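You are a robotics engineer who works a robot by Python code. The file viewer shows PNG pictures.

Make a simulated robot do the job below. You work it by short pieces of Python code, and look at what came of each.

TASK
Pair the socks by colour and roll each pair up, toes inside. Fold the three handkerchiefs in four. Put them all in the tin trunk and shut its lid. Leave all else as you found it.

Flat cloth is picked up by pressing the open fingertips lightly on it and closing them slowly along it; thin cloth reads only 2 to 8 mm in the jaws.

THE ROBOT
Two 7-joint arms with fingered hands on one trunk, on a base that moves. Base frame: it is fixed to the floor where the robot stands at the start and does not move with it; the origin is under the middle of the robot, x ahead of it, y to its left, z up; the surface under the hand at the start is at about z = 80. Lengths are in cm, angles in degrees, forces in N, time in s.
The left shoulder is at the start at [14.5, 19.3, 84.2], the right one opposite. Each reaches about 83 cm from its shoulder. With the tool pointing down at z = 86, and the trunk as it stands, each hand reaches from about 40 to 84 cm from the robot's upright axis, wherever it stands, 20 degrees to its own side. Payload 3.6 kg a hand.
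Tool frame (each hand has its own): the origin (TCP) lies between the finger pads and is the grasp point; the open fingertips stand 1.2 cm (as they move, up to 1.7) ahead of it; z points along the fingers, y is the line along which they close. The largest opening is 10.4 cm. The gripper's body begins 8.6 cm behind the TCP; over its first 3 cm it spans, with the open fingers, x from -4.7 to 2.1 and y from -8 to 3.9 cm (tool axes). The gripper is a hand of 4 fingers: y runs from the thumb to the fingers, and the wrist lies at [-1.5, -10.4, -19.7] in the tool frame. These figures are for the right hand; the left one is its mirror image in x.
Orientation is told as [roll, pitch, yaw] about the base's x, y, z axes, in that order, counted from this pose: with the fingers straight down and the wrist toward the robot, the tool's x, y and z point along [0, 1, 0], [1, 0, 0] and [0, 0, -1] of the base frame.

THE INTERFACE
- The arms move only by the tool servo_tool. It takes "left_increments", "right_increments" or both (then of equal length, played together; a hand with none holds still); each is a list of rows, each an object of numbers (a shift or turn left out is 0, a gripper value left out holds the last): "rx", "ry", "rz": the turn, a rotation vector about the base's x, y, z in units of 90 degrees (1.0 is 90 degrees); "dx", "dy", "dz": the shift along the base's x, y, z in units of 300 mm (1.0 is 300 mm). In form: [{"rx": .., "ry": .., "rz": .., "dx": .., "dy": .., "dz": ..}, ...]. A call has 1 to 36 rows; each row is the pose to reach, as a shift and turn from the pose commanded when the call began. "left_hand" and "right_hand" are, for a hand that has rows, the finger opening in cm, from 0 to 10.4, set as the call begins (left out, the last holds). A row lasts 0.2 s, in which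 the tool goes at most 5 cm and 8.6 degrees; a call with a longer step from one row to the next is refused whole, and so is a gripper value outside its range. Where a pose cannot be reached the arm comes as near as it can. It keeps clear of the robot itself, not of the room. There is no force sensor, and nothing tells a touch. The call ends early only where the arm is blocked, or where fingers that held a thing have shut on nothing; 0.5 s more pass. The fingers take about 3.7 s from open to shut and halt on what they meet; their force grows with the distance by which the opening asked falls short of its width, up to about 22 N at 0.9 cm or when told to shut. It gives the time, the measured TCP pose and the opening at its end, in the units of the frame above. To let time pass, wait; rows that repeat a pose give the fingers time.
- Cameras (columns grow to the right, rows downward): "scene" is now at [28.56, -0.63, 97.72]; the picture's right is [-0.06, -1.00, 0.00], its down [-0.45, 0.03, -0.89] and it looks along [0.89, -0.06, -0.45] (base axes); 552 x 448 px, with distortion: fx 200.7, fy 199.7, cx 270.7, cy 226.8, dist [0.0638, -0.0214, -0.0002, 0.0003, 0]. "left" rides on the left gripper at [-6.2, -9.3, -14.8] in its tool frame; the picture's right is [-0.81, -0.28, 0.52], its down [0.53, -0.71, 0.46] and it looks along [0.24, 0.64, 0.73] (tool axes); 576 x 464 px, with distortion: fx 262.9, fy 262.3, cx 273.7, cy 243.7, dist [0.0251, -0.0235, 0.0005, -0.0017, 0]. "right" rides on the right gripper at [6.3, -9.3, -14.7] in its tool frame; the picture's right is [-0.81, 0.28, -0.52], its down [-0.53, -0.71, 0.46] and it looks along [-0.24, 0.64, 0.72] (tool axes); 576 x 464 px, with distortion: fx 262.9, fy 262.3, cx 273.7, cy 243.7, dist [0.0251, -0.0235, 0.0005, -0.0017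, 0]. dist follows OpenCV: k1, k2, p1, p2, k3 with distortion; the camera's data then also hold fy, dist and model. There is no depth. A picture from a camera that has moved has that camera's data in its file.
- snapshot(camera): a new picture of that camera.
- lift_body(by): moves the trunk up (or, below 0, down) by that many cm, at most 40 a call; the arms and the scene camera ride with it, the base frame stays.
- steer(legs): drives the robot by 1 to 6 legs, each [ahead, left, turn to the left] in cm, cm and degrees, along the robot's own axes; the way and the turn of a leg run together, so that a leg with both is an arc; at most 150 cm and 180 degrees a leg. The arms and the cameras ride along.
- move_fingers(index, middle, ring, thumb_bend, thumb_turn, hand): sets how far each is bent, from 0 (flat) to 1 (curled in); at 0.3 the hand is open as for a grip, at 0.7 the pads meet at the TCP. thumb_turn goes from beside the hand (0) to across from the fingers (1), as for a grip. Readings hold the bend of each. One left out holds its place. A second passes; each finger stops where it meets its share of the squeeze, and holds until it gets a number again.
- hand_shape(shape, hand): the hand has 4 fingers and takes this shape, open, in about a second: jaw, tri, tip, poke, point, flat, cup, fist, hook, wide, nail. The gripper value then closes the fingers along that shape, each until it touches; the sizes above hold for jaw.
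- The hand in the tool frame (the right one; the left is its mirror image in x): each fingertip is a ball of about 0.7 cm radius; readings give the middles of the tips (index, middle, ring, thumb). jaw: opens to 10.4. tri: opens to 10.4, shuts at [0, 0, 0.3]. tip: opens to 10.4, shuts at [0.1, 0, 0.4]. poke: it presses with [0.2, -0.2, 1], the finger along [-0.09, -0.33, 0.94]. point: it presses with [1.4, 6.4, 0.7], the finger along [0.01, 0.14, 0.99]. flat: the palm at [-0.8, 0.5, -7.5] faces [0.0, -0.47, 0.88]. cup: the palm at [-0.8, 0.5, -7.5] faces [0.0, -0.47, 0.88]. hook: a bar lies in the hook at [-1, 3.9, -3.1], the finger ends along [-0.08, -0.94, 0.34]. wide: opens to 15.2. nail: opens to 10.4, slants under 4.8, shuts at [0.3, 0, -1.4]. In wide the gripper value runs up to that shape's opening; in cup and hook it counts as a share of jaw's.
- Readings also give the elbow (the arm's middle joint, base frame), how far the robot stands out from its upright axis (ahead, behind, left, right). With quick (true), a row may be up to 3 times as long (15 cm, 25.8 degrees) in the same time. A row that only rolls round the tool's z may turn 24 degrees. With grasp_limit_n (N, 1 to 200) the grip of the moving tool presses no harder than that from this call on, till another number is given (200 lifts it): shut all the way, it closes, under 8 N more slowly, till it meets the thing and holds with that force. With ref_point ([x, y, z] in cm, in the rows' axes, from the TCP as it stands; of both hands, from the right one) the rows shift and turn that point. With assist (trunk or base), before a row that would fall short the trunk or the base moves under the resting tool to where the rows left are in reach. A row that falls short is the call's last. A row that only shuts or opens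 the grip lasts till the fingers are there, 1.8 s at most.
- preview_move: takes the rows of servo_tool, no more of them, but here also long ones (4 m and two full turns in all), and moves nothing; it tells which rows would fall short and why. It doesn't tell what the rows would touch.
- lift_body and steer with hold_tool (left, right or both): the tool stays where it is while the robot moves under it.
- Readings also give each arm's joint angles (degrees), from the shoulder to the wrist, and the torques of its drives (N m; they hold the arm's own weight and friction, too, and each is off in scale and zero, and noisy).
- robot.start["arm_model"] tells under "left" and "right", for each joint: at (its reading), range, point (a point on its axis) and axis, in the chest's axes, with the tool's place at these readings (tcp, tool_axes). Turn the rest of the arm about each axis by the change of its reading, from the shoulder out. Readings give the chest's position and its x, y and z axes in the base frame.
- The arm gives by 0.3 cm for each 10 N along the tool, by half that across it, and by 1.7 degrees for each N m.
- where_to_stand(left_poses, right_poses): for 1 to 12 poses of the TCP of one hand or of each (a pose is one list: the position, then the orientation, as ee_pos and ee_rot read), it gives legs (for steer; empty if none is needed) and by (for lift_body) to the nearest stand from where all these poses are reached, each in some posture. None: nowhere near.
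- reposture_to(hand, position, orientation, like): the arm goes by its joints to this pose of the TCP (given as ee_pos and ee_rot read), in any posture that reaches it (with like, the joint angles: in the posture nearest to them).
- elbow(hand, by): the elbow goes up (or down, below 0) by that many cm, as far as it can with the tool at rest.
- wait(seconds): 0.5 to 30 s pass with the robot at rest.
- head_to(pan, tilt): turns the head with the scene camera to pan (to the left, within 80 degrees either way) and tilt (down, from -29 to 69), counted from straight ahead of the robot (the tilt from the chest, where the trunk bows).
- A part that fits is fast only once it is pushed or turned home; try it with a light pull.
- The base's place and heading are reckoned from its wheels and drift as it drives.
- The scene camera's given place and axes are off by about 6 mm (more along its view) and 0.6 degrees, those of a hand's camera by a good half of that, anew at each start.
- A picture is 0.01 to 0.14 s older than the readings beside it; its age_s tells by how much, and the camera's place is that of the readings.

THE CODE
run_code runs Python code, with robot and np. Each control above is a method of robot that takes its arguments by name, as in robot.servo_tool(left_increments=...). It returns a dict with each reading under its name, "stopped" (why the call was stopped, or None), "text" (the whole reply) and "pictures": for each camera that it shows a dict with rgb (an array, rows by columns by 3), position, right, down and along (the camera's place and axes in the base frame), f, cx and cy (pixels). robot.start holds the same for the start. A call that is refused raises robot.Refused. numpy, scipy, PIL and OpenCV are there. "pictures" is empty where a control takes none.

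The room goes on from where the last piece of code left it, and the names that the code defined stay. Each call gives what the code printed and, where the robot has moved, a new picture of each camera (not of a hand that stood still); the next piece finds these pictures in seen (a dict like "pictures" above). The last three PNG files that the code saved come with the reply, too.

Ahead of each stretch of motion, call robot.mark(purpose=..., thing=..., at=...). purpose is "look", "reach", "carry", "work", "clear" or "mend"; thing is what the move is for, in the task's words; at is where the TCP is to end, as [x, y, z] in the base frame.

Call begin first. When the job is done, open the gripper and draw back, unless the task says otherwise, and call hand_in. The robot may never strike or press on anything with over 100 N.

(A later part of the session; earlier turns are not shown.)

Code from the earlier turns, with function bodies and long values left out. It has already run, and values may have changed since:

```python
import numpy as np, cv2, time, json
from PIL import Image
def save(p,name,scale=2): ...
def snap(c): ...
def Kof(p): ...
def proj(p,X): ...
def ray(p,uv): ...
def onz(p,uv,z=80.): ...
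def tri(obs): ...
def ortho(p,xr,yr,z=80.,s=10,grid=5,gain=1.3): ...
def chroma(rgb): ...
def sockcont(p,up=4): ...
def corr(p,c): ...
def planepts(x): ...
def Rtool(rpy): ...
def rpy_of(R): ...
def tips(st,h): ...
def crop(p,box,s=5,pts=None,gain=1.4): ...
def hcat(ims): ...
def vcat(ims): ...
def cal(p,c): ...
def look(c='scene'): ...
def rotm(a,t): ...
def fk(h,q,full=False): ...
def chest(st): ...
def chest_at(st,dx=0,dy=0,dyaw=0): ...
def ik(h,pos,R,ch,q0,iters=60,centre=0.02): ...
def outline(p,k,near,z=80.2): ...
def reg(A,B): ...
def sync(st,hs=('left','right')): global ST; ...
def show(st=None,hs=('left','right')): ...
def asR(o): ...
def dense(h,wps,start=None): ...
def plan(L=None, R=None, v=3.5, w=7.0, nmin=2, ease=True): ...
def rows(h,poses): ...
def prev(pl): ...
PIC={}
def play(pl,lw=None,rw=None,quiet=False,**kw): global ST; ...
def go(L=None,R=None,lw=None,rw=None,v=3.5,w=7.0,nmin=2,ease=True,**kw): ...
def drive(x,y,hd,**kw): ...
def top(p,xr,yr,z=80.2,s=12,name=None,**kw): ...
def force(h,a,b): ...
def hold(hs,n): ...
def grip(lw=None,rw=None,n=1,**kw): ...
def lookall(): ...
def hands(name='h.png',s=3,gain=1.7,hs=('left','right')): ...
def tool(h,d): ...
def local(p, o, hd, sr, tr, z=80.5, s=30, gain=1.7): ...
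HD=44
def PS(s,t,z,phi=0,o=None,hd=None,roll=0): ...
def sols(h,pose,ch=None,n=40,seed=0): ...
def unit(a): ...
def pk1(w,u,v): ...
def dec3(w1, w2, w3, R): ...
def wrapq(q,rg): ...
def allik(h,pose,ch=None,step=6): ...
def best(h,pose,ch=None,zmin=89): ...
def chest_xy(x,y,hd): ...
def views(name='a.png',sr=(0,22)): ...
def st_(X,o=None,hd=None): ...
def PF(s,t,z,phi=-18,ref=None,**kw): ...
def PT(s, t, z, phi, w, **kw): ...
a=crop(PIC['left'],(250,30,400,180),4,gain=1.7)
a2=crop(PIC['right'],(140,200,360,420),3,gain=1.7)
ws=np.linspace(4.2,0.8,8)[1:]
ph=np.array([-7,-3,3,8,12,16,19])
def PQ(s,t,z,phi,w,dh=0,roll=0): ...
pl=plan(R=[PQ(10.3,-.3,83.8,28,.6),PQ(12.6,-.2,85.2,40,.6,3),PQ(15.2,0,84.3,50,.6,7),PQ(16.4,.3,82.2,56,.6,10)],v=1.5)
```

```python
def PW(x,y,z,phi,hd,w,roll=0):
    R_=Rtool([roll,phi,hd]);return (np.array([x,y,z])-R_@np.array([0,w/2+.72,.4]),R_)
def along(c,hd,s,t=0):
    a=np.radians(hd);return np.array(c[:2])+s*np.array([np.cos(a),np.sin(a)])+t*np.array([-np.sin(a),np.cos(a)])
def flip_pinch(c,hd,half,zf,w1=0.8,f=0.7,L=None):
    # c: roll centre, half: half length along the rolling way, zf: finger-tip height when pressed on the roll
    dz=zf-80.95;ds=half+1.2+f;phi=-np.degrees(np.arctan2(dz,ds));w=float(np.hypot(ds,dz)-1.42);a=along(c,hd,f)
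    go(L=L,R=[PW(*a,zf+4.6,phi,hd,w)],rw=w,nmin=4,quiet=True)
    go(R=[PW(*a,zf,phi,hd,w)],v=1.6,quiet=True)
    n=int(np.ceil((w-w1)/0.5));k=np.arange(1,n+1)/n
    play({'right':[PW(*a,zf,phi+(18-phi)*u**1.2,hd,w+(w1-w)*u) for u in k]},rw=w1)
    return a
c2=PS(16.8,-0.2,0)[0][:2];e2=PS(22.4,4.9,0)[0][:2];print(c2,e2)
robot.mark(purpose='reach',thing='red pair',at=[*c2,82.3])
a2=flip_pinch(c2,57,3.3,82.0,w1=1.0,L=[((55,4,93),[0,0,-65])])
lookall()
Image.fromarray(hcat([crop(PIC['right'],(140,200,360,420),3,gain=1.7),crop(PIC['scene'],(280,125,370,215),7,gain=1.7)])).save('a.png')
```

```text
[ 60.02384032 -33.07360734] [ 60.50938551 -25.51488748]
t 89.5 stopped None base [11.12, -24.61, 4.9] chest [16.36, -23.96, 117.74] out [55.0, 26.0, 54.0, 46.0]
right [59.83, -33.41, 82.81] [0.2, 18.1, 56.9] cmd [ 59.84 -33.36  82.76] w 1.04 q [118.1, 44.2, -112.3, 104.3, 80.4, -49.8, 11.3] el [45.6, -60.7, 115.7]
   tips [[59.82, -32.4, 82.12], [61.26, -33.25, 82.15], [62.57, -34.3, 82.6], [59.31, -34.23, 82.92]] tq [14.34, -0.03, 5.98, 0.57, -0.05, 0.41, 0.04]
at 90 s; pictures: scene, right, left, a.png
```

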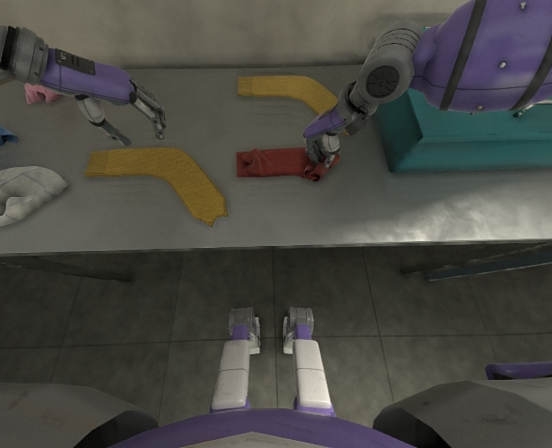

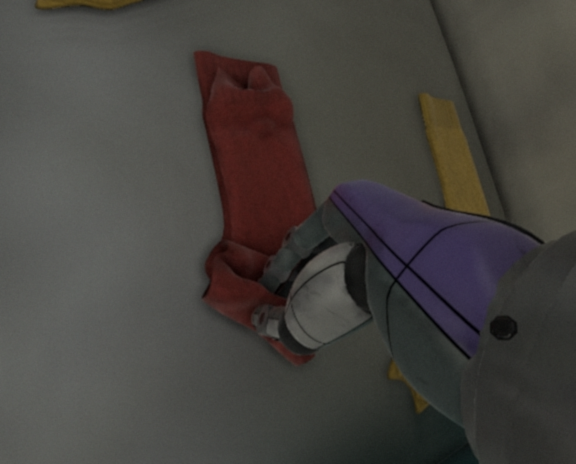

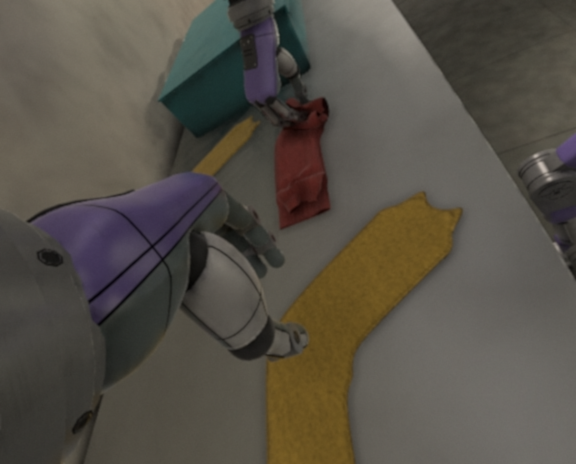

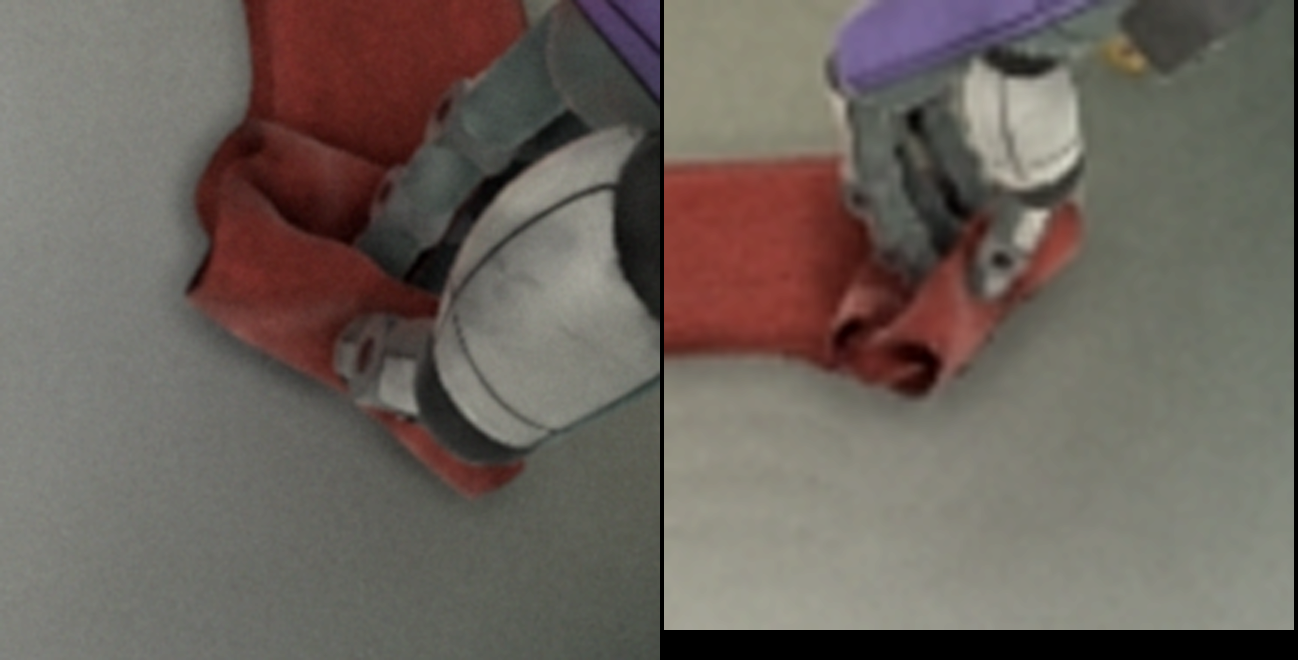

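```python
def flip_arc(a,e,h0,h1,zf,zap,ze,w,phi1=52):
    a=np.array(a);e=np.array(e);wp=[]
    for u,hh,ph in[(.1,.55,.25),(.42,1,.55),(.8,.72,.85),(1,0,1)]:
        zb=zf+(ze-zf)*u
        wp.append(PW(*(a+(e-a)*u),zb+(zap-zb)*hh,18+(phi1-18)*ph,h0+(h1-h0)*u,w))
    return plan(R=wp,v=1.6)
e2=np.array([60.3,-24.6])
pl=flip_arc(a2,e2,57,88,82.0,86.2,82.4,0.8,50)
if prev(pl):
    robot.mark(purpose='work',thing='red pair',at=pl['right'][-1][0].tolist())
    play(pl,rw=0.6)
    lookall()
    Image.fromarray(hcat([crop(PIC['right'],(140,200,360,420),3,gain=1.7),crop(PIC['scene'],(240,115,340,205),7,gain=1.7)])).save('a.png')
```

```text
10 rows: every row is in reach
right fingertips at the last pose, as now bent (base frame): [[59.7, -24.7, 82.5], [61.4, -24.6, 82.5], [63.1, -24.7, 83.0], [60.3, -25.9, 84.2]]
t 92.1 stopped None base [11.12, -24.61, 4.9] chest [16.35, -23.95, 117.82] out [56.0, 26.0, 54.0, 27.0]
right [60.25, -25.05, 83.47] [-0.1, 50.1, 88.2] cmd [ 60.29 -25.01  83.52] w 0.43 q [117.8, 6.0, -114.7, 74.3, 93.0, -78.7, -15.2] el [51.0, -40.9, 115.5]
   tips [[59.63, -24.85, 82.52], [61.35, -24.75, 82.48], [63.13, -24.87, 83.22], [60.11, -25.92, 84.11]] tq [17.93, -0.19, 5.56, -0.54, -0.02, -0.25, -0.02]
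at 92 s; pictures: scene, right, a.png
```

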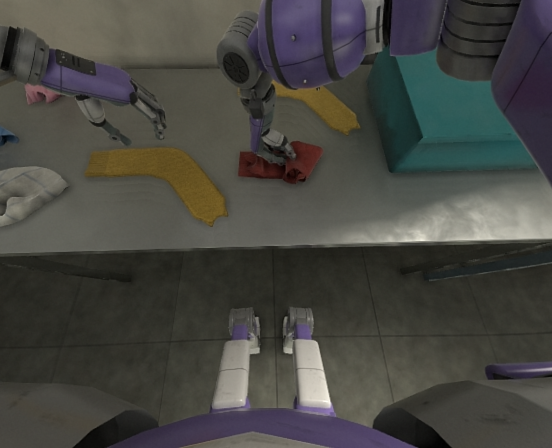

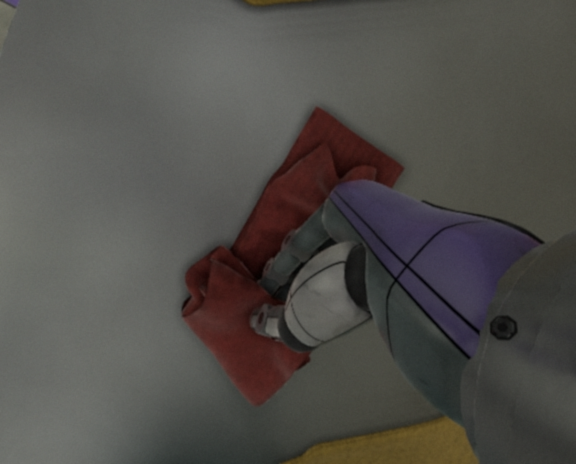

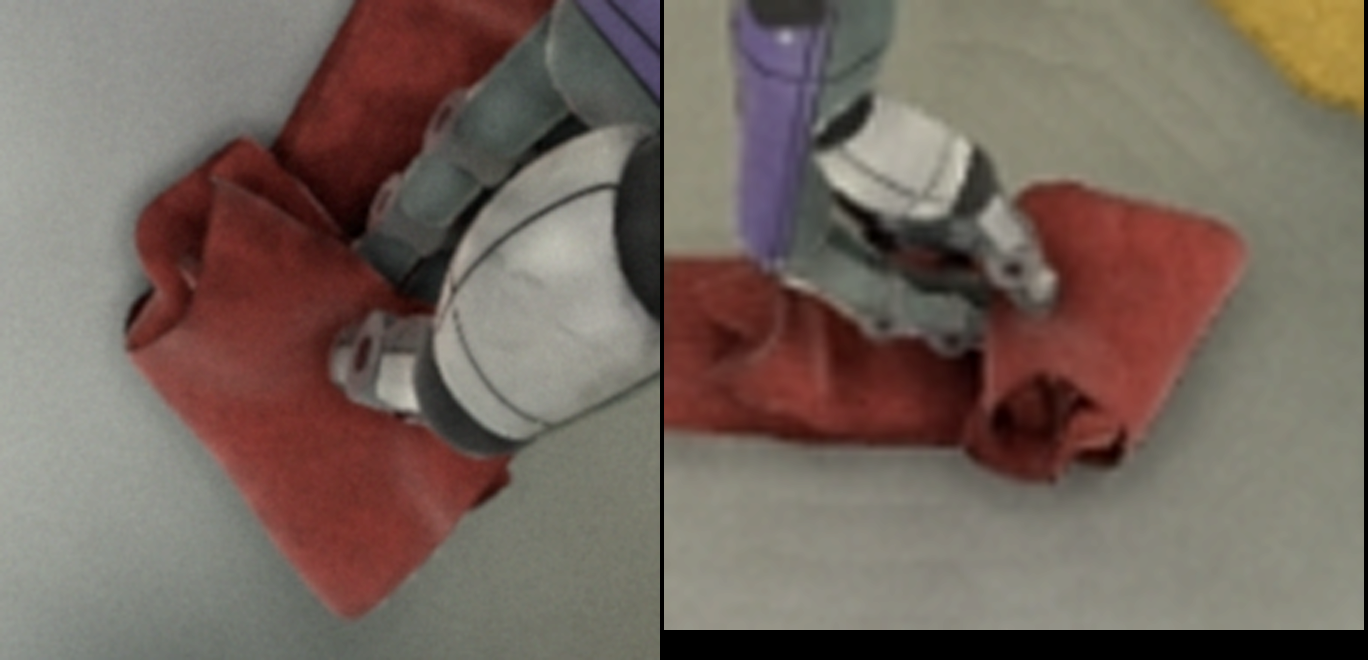

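```python
def flip_release(e,hd,z,phi=50,w0=0.6,nxt=None,out=4.3):
    play({'right':[PW(*e,z,phi,hd,w) for w in np.linspace(w0,2.8,5)[1:]]},rw=2.8,quiet=True)
    nxt=nxt if nxt is not None else along(e,hd,0.5)
    go(R=[PW(*along(e,hd,out),z+.1,phi-6,hd,2.8),PW(*along(e,hd,out+1),z+3.8,27,hd,2.8),PW(*nxt,z+5.8,-5,hd,2.8)],v=2.5)
e2=np.array([61.2,-23.4])
pl=plan(R=[PW(*e2,82.3,52,90,.6)],v=1)
if prev(plan(R=[PW(*e2,82.3,52,90,.6),PW(*along(e2,90,4.3),82.4,46,90,2.8)])):
    play(pl,quiet=True)
    robot.mark(purpose='clear',thing='red pair',at=[61,-25,88])
    flip_release(e2,90,82.3,52)
    lookall()
    Image.fromarray(hcat([crop(PIC['right'],(140,200,360,420),3,gain=1.7),top(PIC['scene'],(50,72),(-36,-6),z=81.5,s=26,grid=2,gain=1.7)])).save('a.png')
```

```text
4 rows: every row is in reach
right fingertips at the last pose, as now bent (base frame): [[60.6, -20.0, 83.3], [62.3, -20.0, 83.3], [64.0, -20.0, 83.9], [61.2, -21.3, 84.9]]
t 97.3 stopped None base [11.12, -24.61, 4.9] chest [16.35, -23.95, 117.86] out [56.0, 26.0, 54.0, 45.0]
right [61.23, -25.14, 88.3] [-0.1, -5.2, 90.1] cmd [ 61.2  -25.05  88.31] w 2.48 q [105.7, 43.3, -90.8, 96.2, 108.2, -47.7, -44.3] el [45.49, -60.09, 111.6]
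   tips [[60.6, -22.98, 88.12], [62.31, -22.98, 88.07], [64.03, -22.94, 88.45], [61.22, -27.31, 87.76]] tq [16.23, -0.23, 6.77, 1.03, 0.36, 0.36, 0.08]
at 97 s; pictures: scene, right, a.png
```

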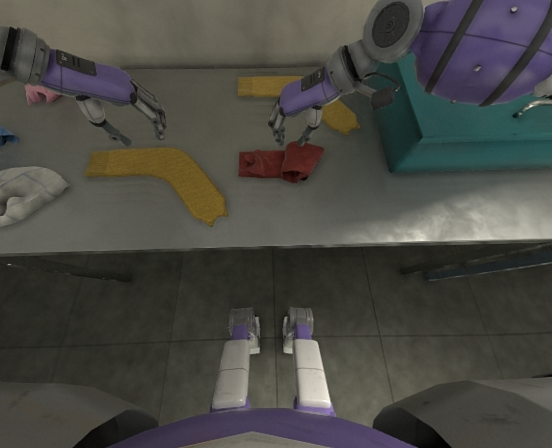

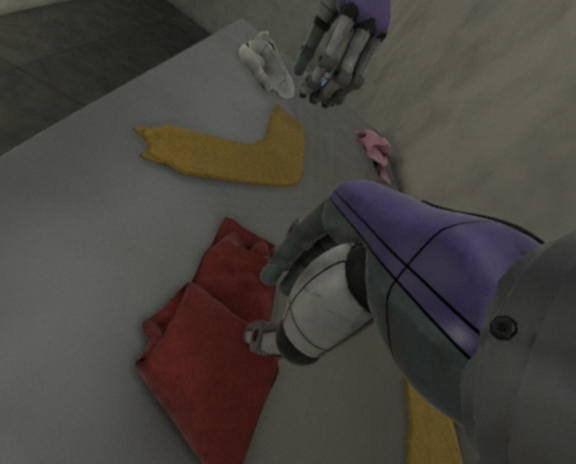

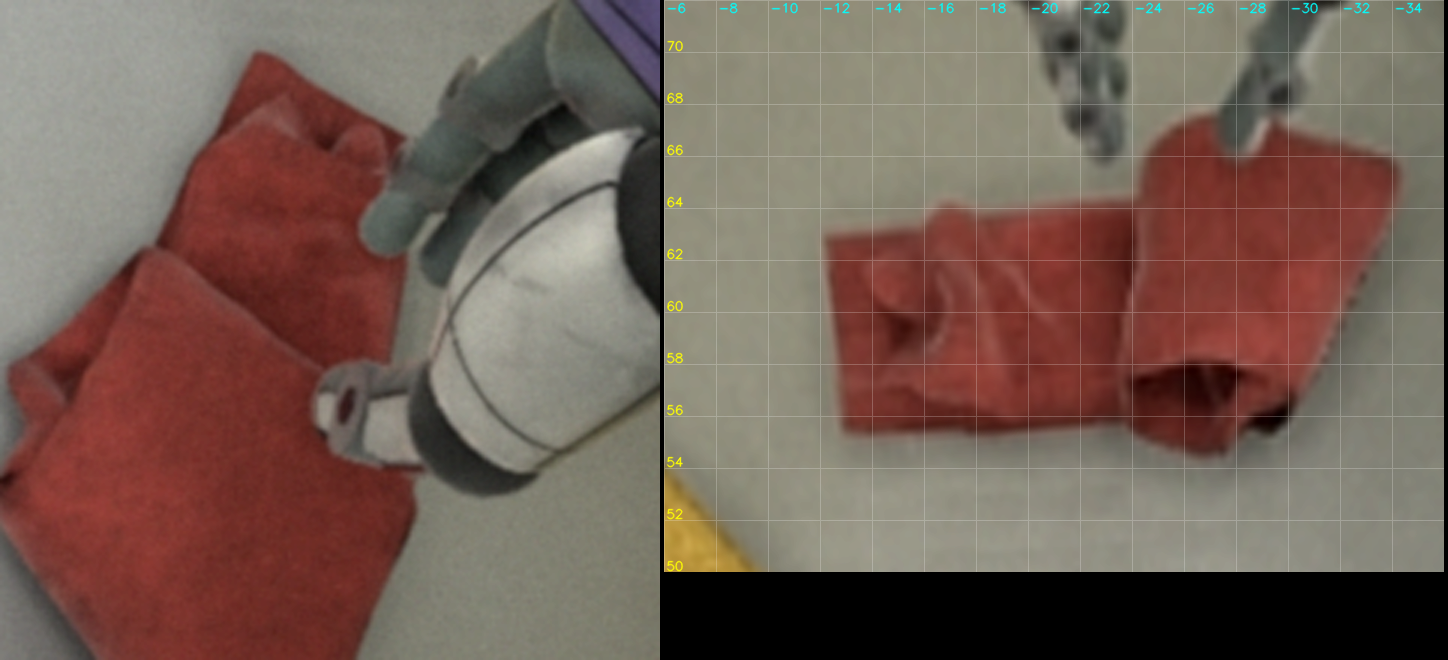

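```python
c3=np.array([59.8,-27.9])
print(prev(plan(R=[PW(*c3,82.3,-12,82,4.6),PW(*c3,82.3,18,82,1),PW(59.3,-18.5,82.8,50,95,.8),PW(59,-14,82.9,44,95,2.8)])))
robot.mark(purpose='work',thing='red pair',at=[59.3,-19,83.8])
a3=flip_pinch(c3,82,4.0,82.2,w1=1.2,f=0.4)
lookall()
a=hcat([crop(PIC['right'],(140,200,360,420),3,gain=1.7),crop(PIC['scene'],(230,115,330,205),7,gain=1.7)])
Image.fromarray(a).save('a.png')
```

```text
15 rows: every row is in reach
right fingertips at the last pose, as now bent (base frame): [[58.4, -14.1, 82.9], [60.1, -13.9, 82.9], [61.8, -13.4, 83.1], [59.3, -17.0, 86.0]]
True
t 101.9 stopped None base [11.12, -24.61, 4.9] chest [16.34, -23.96, 117.85] out [54.0, 26.0, 54.0, 43.0]
right [59.72, -28.66, 83.03] [-0.2, 18.1, 81.8] cmd [ 59.7  -28.62  82.99] w 1.04 q [112.7, 36.6, -104.5, 98.0, 88.3, -54.8, -16.4] el [47.6, -57.0, 113.7]
   tips [[59.24, -27.63, 82.35], [60.93, -27.82, 82.39], [62.59, -28.24, 82.72], [59.54, -29.73, 83.15]] tq [15.43, -0.08, 6.58, 1.02, 0.15, 0.45, -0.05]
at 102 s; pictures: scene, right, a.png
```

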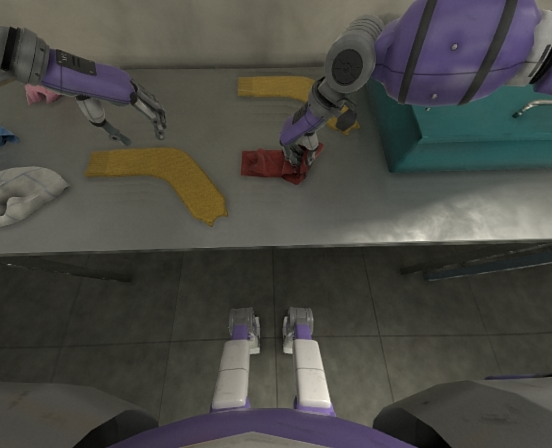

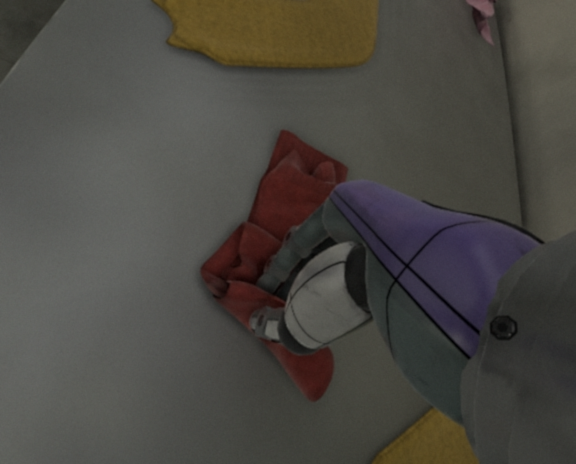

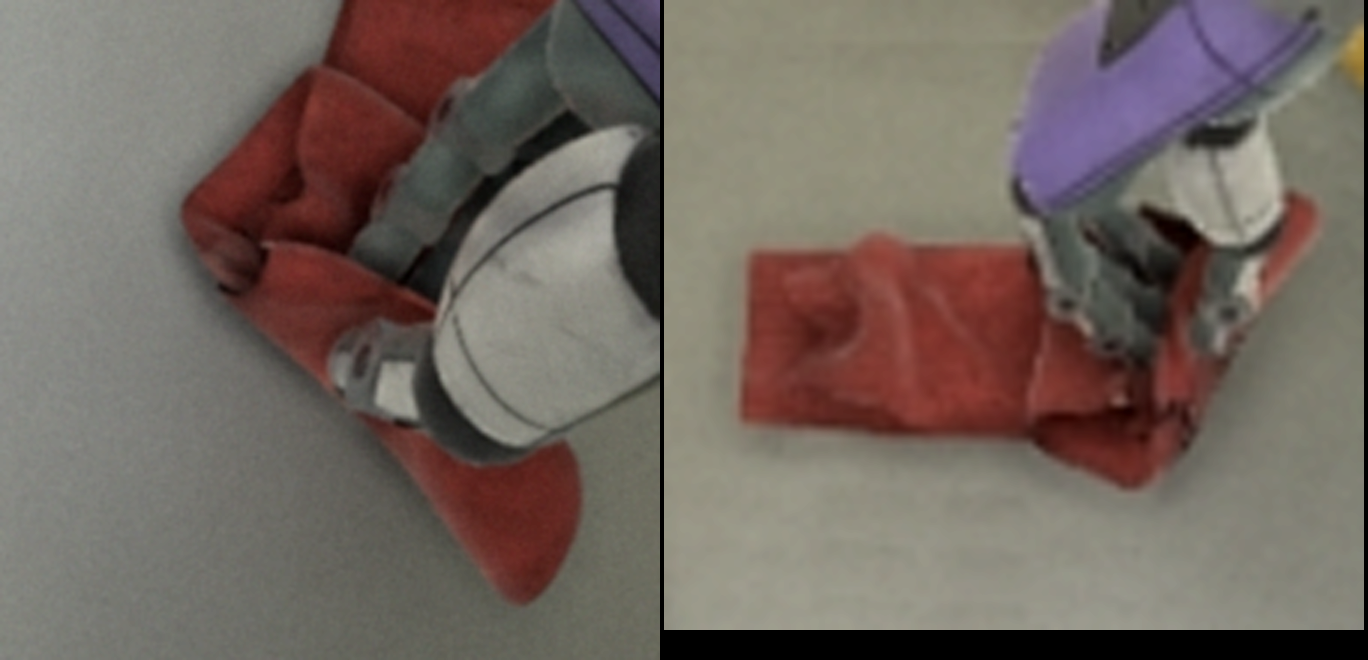

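```python
e3=np.array([59.6,-18.6])
pl=flip_arc(a3,e3,82,93,82.2,86.3,82.9,1.0,52)
if prev(pl):
    play(pl,rw=0.7)
    lookall()
    Image.fromarray(hcat([crop(PIC['right'],(140,200,360,420),3,gain=1.7),crop(PIC['scene'],(220,115,320,205),7,gain=1.7)])).save('a.png')
```

```text
11 rows: every row is in reach
right fingertips at the last pose, as now bent (base frame): [[59.0, -18.7, 83.0], [60.7, -18.6, 83.1], [62.4, -18.5, 83.6], [59.7, -20.1, 84.9]]
t 104.7 stopped None base [11.12, -24.61, 4.9] chest [16.36, -23.96, 117.82] out [55.0, 26.0, 54.0, 26.0]
right [59.61, -19.09, 84.09] [0.2, 52.0, 93.0] cmd [ 59.62 -19.04  84.11] w 0.48 q [113.6, -4.4, -109.1, 63.7, 89.4, -85.4, -18.8] el [49.9, -35.2, 113.5]
   tips [[58.99, -18.84, 83.1], [60.66, -18.85, 83.13], [62.39, -18.64, 83.68], [59.63, -19.99, 84.77]] tq [17.75, -0.9, 5.36, -0.14, -0.04, -0.32, 0.03]
at 105 s; pictures: scene, right, a.png
```

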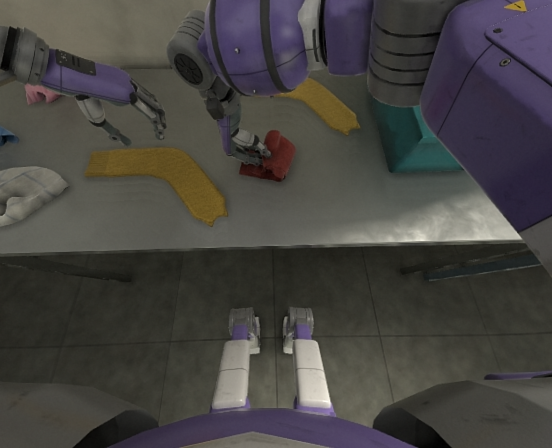

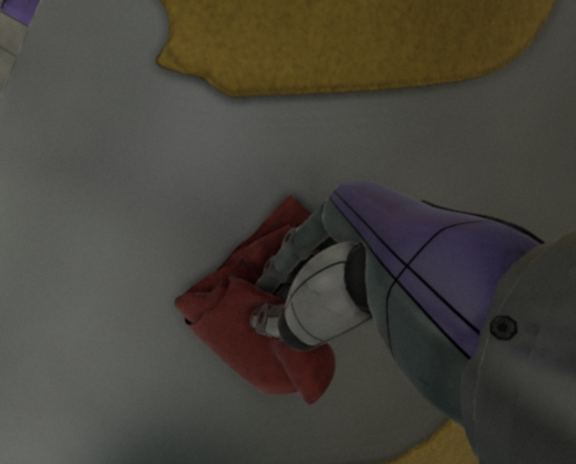

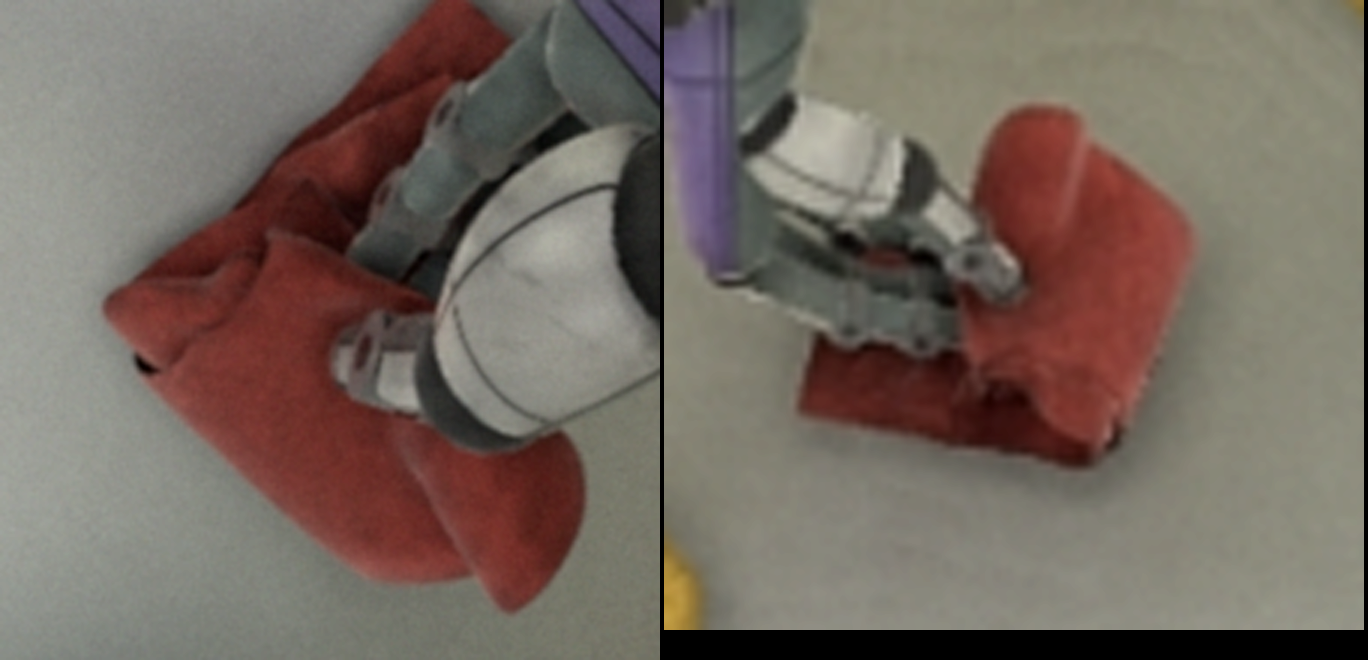

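```python
e3=np.array([59.4,-16.2])
if prev(plan(R=[PW(*e3,82.6,56,94,.6),PW(*along(e3,94,4.3),82.7,50,94,2.8)])):
    go(R=[PW(*e3,82.6,56,94,.6)],v=1,quiet=True)
    robot.mark(purpose='clear',thing='red pair',at=[59.5,-18,89])
    flip_release(e3,94,82.6,56)
    lookall()
    Image.fromarray(hcat([crop(PIC['right'],(120,200,380,460),3,gain=1.7),top(PIC['scene'],(50,72),(-32,-6),z=81.5,s=26,grid=2,gain=1.7)])).save('a.png')
    Image.fromarray(crop(PIC['left'],(250,110,370,230),7,gain=1.7)).save('c.png')
```

```text
4 rows: every row is in reach
right fingertips at the last pose, as now bent (base frame): [[58.6, -12.7, 83.6], [60.3, -12.6, 83.6], [61.9, -12.5, 84.2], [59.2, -13.9, 85.2]]
t 110.8 stopped None base [11.12, -24.61, 4.9] chest [16.35, -23.94, 117.84] out [55.0, 26.0, 54.0, 40.0]
right [59.52, -17.88, 88.61] [-0.1, -4.9, 93.8] cmd [ 59.51 -17.84  88.61] w 2.58 q [88.8, 29.8, -66.4, 94.5, 88.1, -63.6, -35.2] el [46.1, -54.0, 104.0]
   tips [[58.84, -15.77, 88.43], [60.4, -15.67, 88.45], [62.16, -15.54, 88.77], [59.62, -20.05, 88.11]] tq [16.06, -0.51, 6.31, 2.62, 0.37, 0.49, 0.06]
at 111 s; pictures: scene, right, a.png, c.png
```

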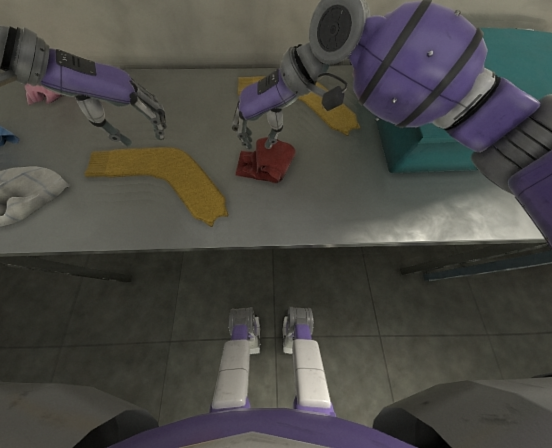

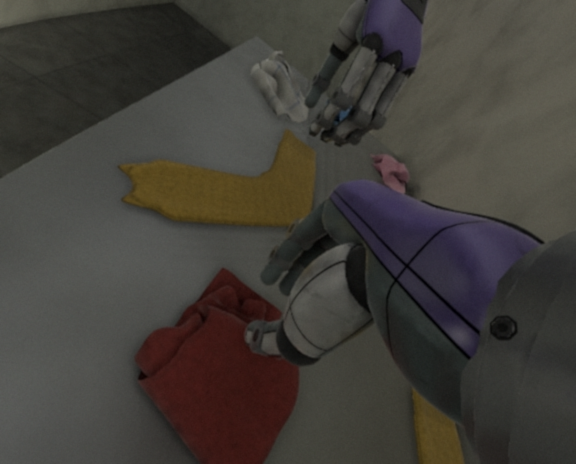

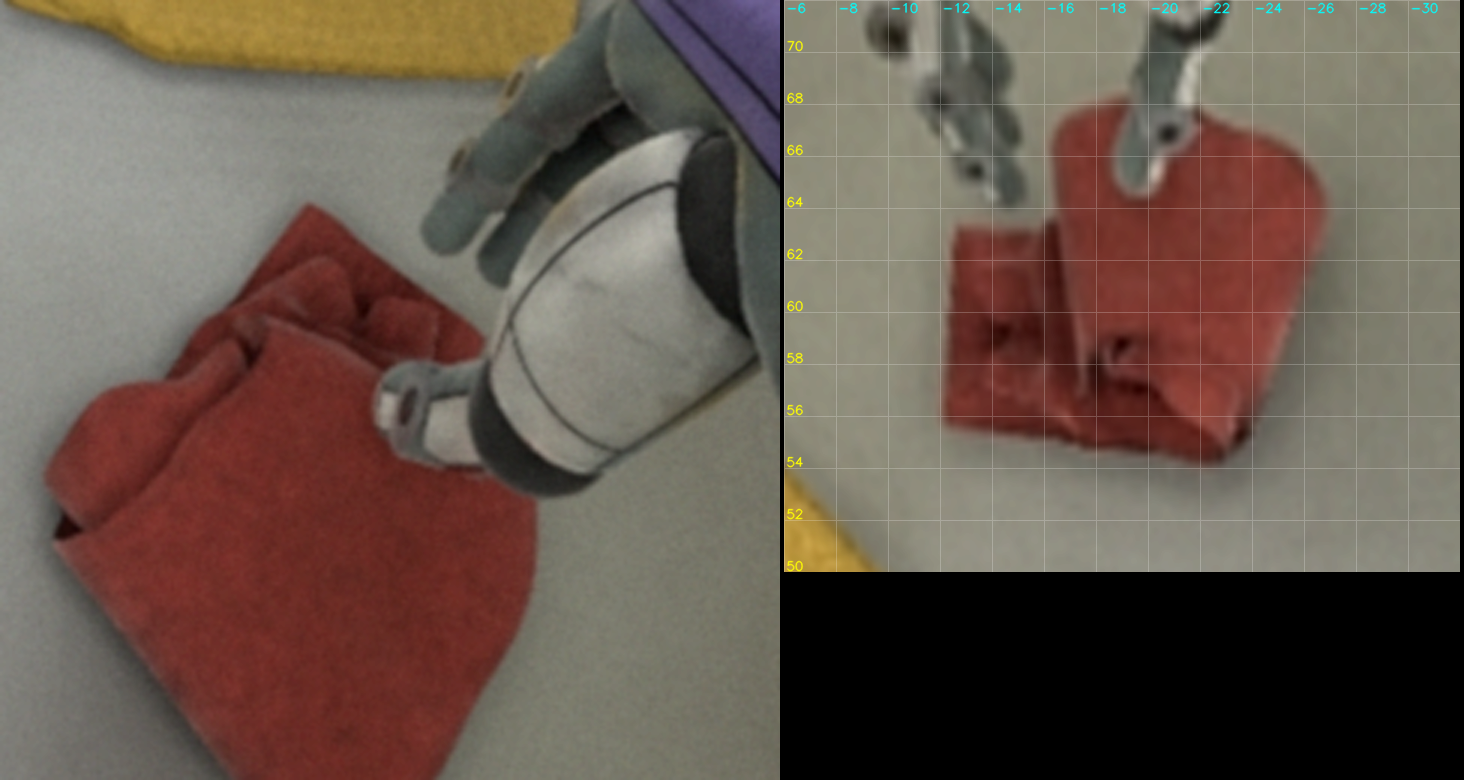

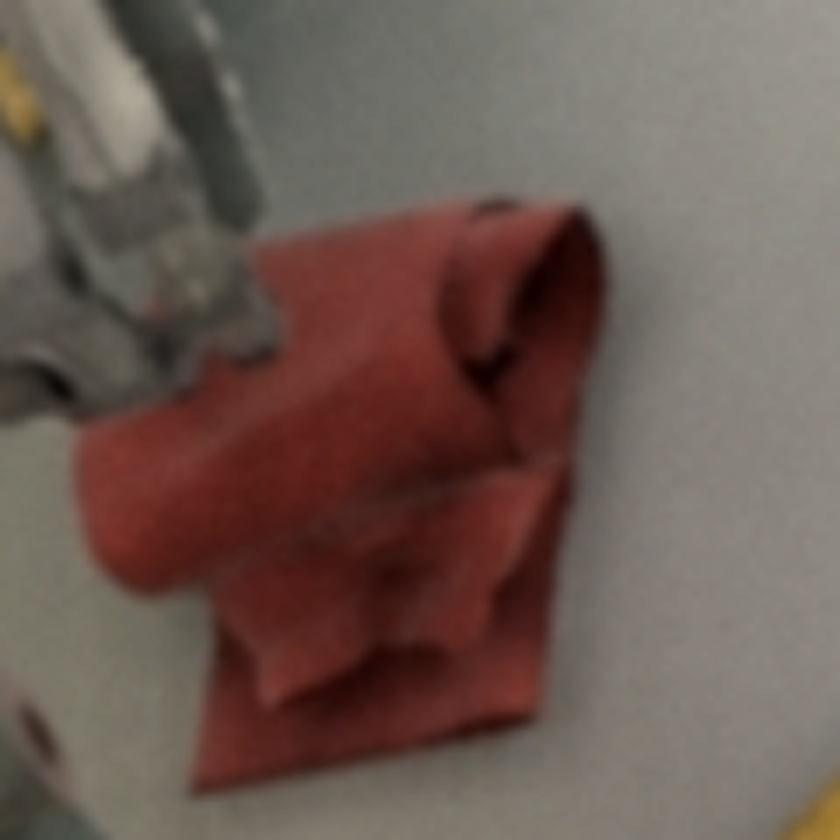

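```python
ch=chest_xy(26.5,-25,5)
for ps in[PW(60,-20.4,82.5,-14,84,4.8),PW(60,-20.4,82.5,18,84,1),PW(60,-11.5,82.5,54,88,.8),PW(60,-7,82.5,48,88,2.8),(np.array([76,-39.5,81.2]),Rtool([0,0,40]))]: print(best('right',ps,ch))
print(best('left',(np.array([88.3,-12.3,81.2]),Rtool([0,0,-72])),ch))
robot.mark(purpose='reach',thing='red pair',at=[60,-23,83])
drive(26.5,-25,5,hold_tool='right')
lookall()
Image.fromarray(top(PIC['scene'],(48,100),(-52,0),z=80.5,s=18,grid=2,gain=1.5)).save('a.png')
```

```text
(array([ 60.03187671,  52.94967282, -64.9282287 , 129.75055286,
        62.33096889, -41.72671217, -15.87920991]), array([ 49.28390916, -65.51336682,  99.81840121]), np.float64(73.2732878331679))
(array([102.01190297,  30.07299283, -97.35557616, 123.6658804 ,
        64.09186422, -66.99904959,  17.77815033]), array([ 63.45724338, -54.04923401, 108.67156024]), np.float64(48.000950414634616))
(array([  97.46162196,  -13.37847769,  -93.3090598 ,   76.04487661,
         72.43313912, -103.6329588 ,    7.80785049]), array([ 61.90884217, -30.91282357, 106.29300763]), np.float64(9.621522306777749))
(array([  94.51760628,  -16.40846453,  -87.19674074,   73.00236556,
         66.66214912, -103.16551022,    5.53969458]), array([ 60.79357743, -29.44881139, 105.39697903]), np.float64(6.591535471113545))
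(array([ 80.16027705,  63.93260506, -75.00483525, 114.06863806,
        53.99236377, -43.77270516,  21.8416487 ]), array([ 50.74714934, -68.87645441, 107.51835307]), np.float64(71.2272948422451))
(array([102.68027262,  21.63443456, -92.16129392,  48.76523203,
       118.44060786, -53.67137781, -64.38359754]), array([ 59.88487542,   6.31764575, 108.80742898]), np.float64(44.63443456100845))
t 114.5 stopped None base [26.69, -24.31, 5.2] chest [31.6, -24.34, 117.91] out [52.0, 26.0, 54.0, 43.0]
left [70.11, 3.7, 93.03] [0.2, -0.1, -64.8] cmd [70.11  3.7  93.03] w 4.52 q [66.0, 64.1, -32.2, 107.4, 96.3, -74.8, -39.9] el [40.3, 23.3, 106.6]
   tips [[70.87, 0.78, 92.61], [72.3, 1.5, 92.7], [73.9, 2.13, 93.11], [68.8, 6.54, 92.73]] tq [8.24, 7.09, 6.29, 0.97, 0.62, 0.4, 0.02]
right [59.36, -17.79, 88.59] [-0.1, -4.8, 94.1] cmd [ 59.36 -17.79  88.59] w 2.58 q [81.3, 37.1, -71.0, 128.5, 68.4, -61.9, -6.1] el [58.4, -57.9, 101.9]
   tips [[58.67, -15.68, 88.41], [60.22, -15.57, 88.43], [61.99, -15.43, 88.75], [59.48, -19.96, 88.1]] tq [11.21, 0.42, 5.74, 3.35, 0.13, 0.74, 0.02]
at 114 s; pictures: scene, left, a.png
```

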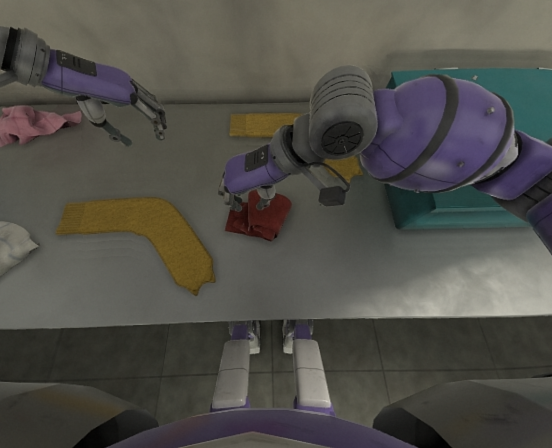

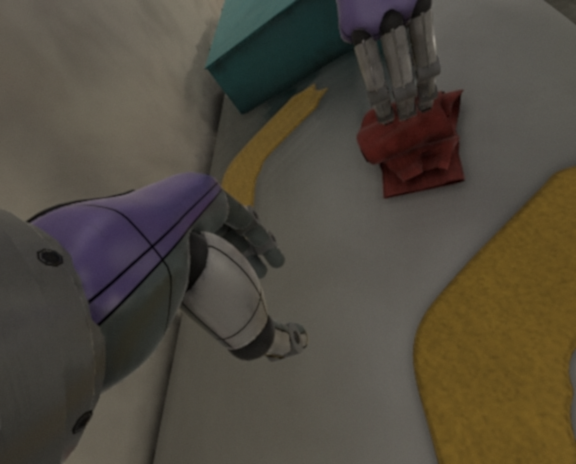

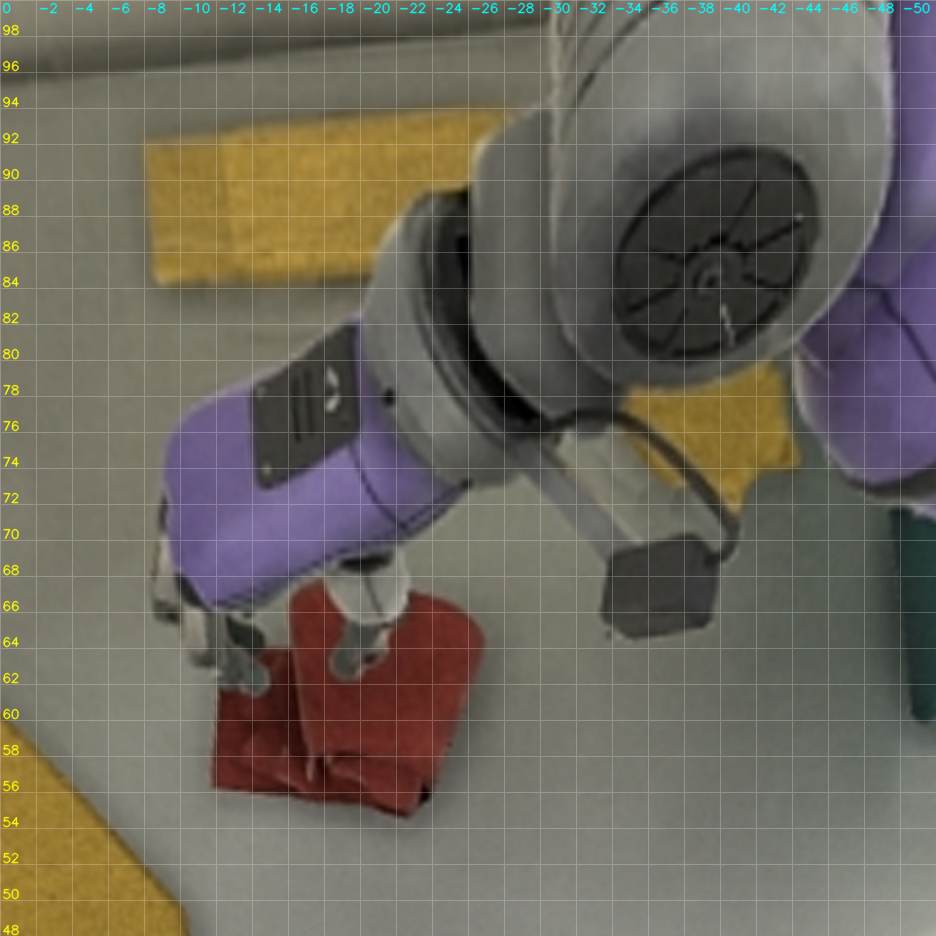

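```python
c4=np.array([60.0,-20.5])
robot.mark(purpose='work',thing='red pair',at=[60,-12,83.6])
a4=flip_pinch(c4,84,4.0,82.5,w1=1.4,f=0.7,L=[((67,17,94),[0,0,-62])])
lookall()
a=hcat([crop(PIC['right'],(140,200,360,420),3,gain=1.7),crop(PIC['scene'],(205,160,305,250),7,gain=1.7)])
Image.fromarray(a).save('a.png')
e4=np.array([60.2,-10.6])
pl=flip_arc(a4,e4,84,86,82.5,86.4,82.3,1.2,52);prev(pl)
```

```text
t 119.2 stopped None base [26.7, -24.31, 5.2] chest [31.62, -24.32, 117.91] out [50.0, 26.0, 59.0, 38.0]
right [59.94, -21.04, 83.4] [0.2, 18.2, 83.9] cmd [ 59.94 -21.02  83.32] w 1.48 q [81.2, 28.1, -75.4, 122.9, 57.7, -84.5, 8.2] el [59.7, -53.4, 100.3]
   tips [[59.46, -19.8, 82.55], [61.17, -19.95, 82.64], [62.86, -20.32, 82.95], [59.72, -22.49, 83.56]] tq [12.3, -1.11, 5.37, 3.35, 0.04, 0.21, 0.05]
11 rows: every row is in reach
right fingertips at the last pose, as now bent (base frame): [[59.6, -10.5, 82.2], [61.3, -10.6, 82.2], [62.9, -10.7, 82.7], [60.1, -12.2, 84.6]]
at 119 s; pictures: scene, right, left, a.png
```

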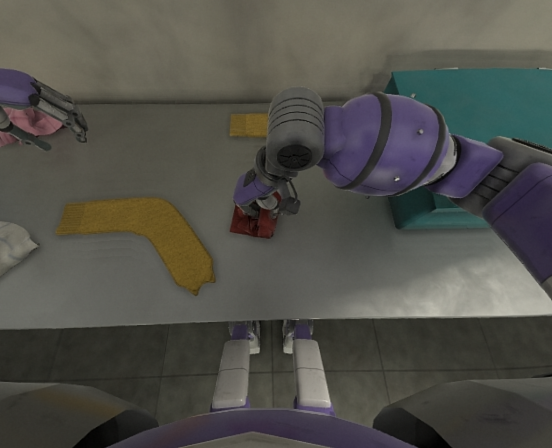

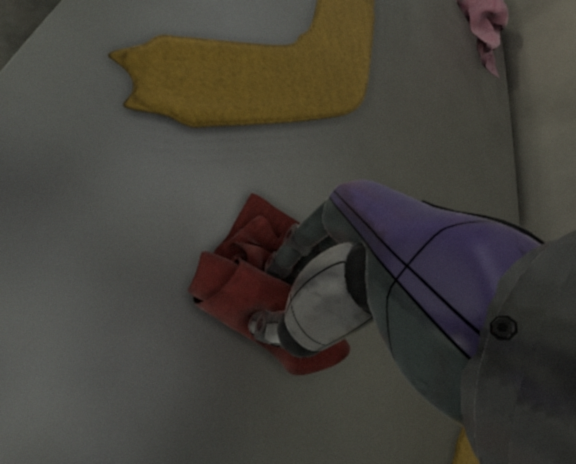

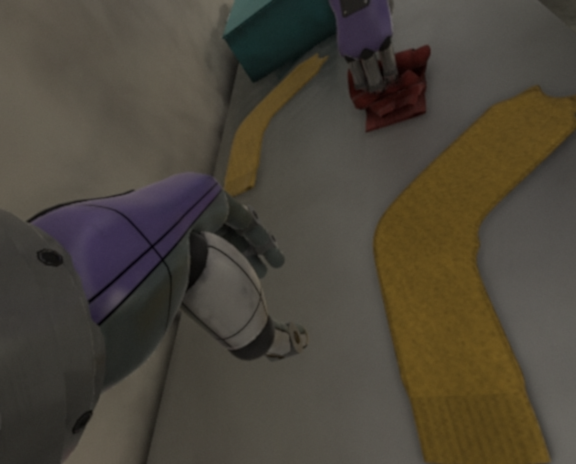

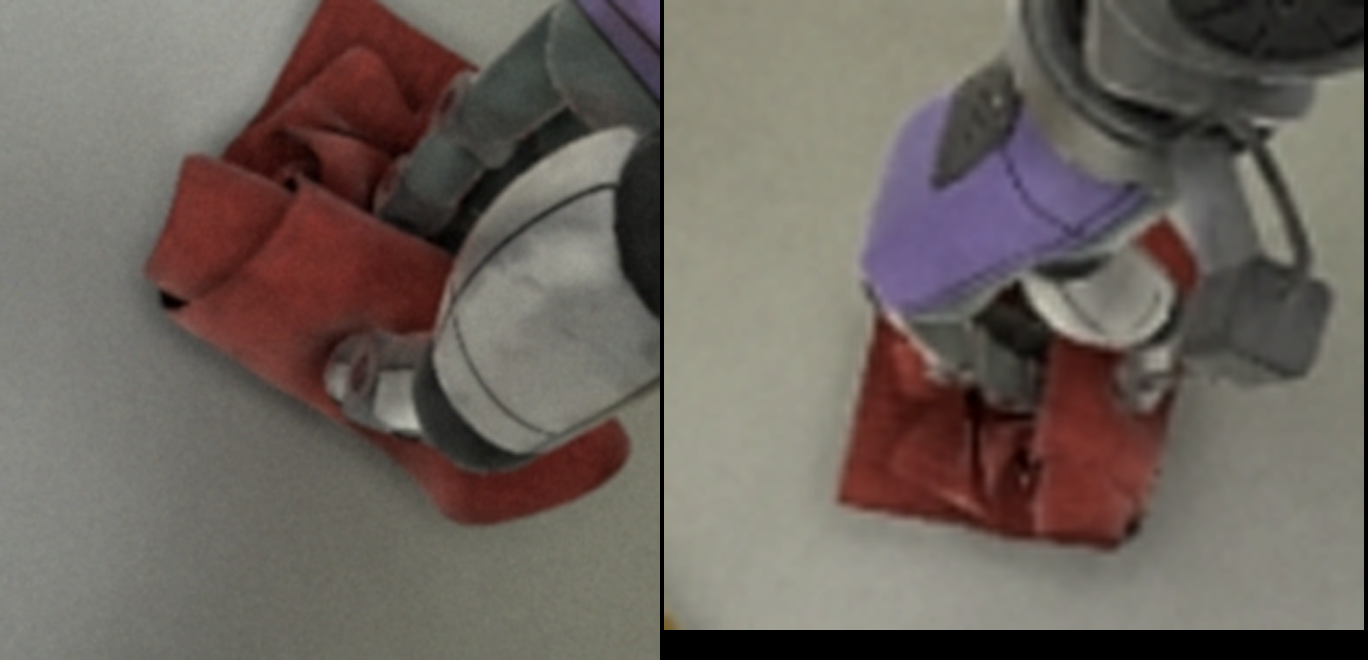

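```python
play(pl,rw=1.1)
lookall()
Image.fromarray(hcat([crop(PIC['right'],(140,200,360,420),3,gain=1.7),crop(PIC['scene'],(185,160,285,250),7,gain=1.7)])).save('a.png')
```

```text
t 122.1 stopped None base [26.7, -24.31, 5.2] chest [31.62, -24.31, 117.88] out [50.0, 26.0, 59.0, 26.0]
right [60.17, -11.04, 83.62] [0.0, 52.1, 86.0] cmd [ 60.17 -11.1   83.59] w 1.12 q [98.8, -13.3, -94.0, 75.2, 74.1, -100.7, 9.1] el [62.1, -30.8, 107.0]
   tips [[59.61, -10.62, 82.18], [61.36, -10.57, 82.25], [62.88, -10.81, 82.9], [60.1, -12.17, 84.54]] tq [13.36, -4.06, 5.64, 1.87, 0.04, -0.17, -0.05]
at 122 s; pictures: scene, right, a.png
```

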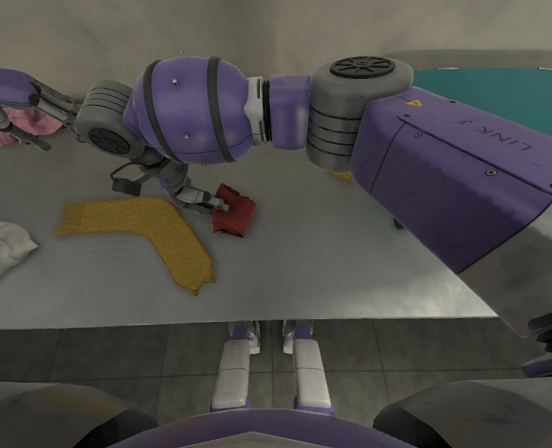

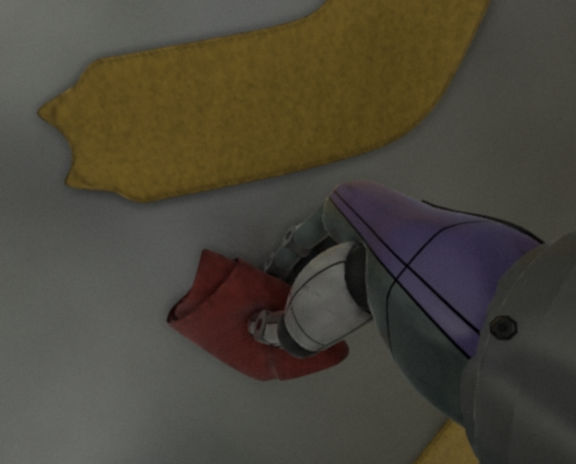

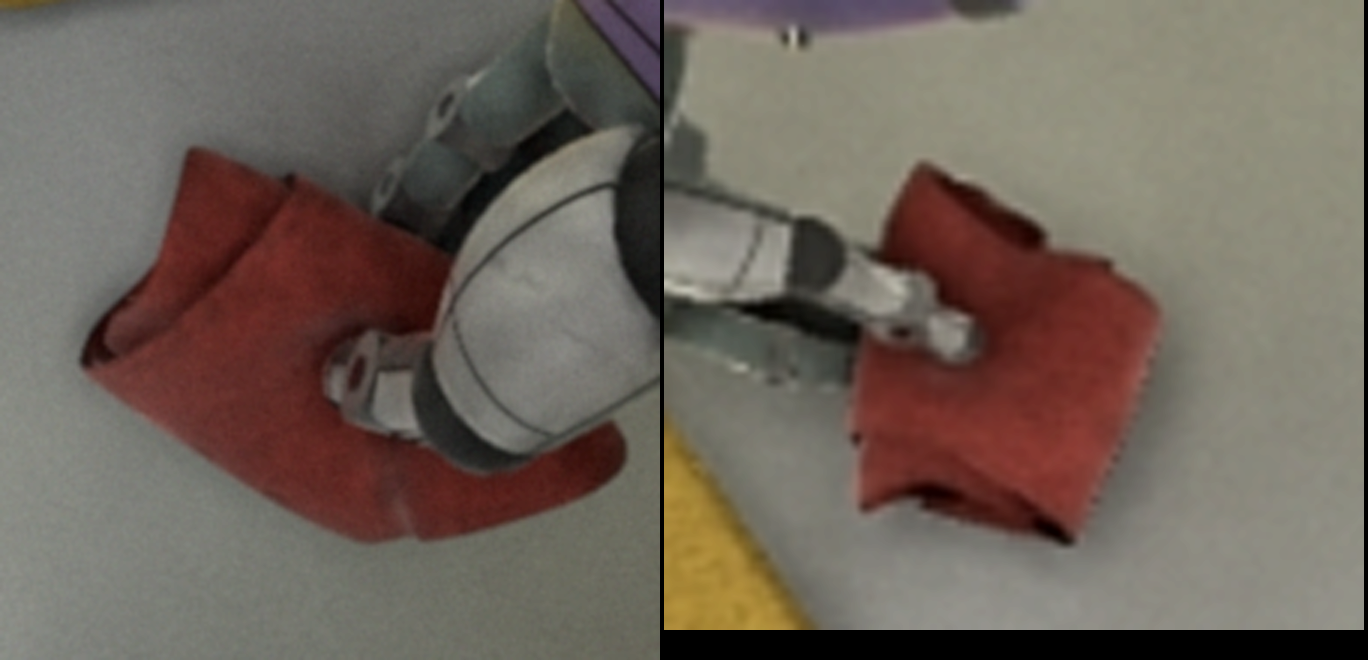

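```python
robot.mark(purpose='clear',thing='red pair',at=[62,-14,90])
if prev(plan(R=[PW(*along(e4,86,4.3),82.4,46,86,2.8),PW(*along(e4,86,5.3),86,27,86,2.8)])):
    flip_release(e4,86,82.3,52,w0=1.1,nxt=(63,-12))
    lookall()
    Image.fromarray(hcat([crop(PIC['right'],(100,200,360,460),3,gain=1.7),top(PIC['scene'],(50,72),(-26,0),z=81.5,s=26,grid=2,gain=1.7)])).save('a.png')
    Image.fromarray(crop(PIC['left'],(330,50,450,170),7,gain=1.7)).save('c.png')
```

```text
6 rows: every row is in reach
right fingertips at the last pose, as now bent (base frame): [[59.9, -5.9, 86.2], [61.6, -6.0, 86.3], [63.2, -6.5, 86.9], [60.4, -8.5, 87.7]]
t 126.3 stopped None base [26.7, -24.31, 5.2] chest [31.62, -24.34, 117.91] out [50.0, 26.0, 59.0, 40.0]
right [62.83, -14.18, 88.36] [-0.2, -5.1, 86.2] cmd [ 62.85 -14.14  88.31] w 2.67 q [88.0, 31.6, -77.4, 121.5, 62.9, -57.5, 4.6] el [60.9, -55.0, 103.5]
   tips [[62.33, -12.02, 88.2], [64.07, -12.13, 88.16], [65.72, -12.19, 88.55], [62.66, -16.36, 87.86]] tq [13.21, -1.19, 6.28, 2.68, 0.12, 0.6, 0.03]
at 126 s; pictures: scene, right, a.png, c.png
```

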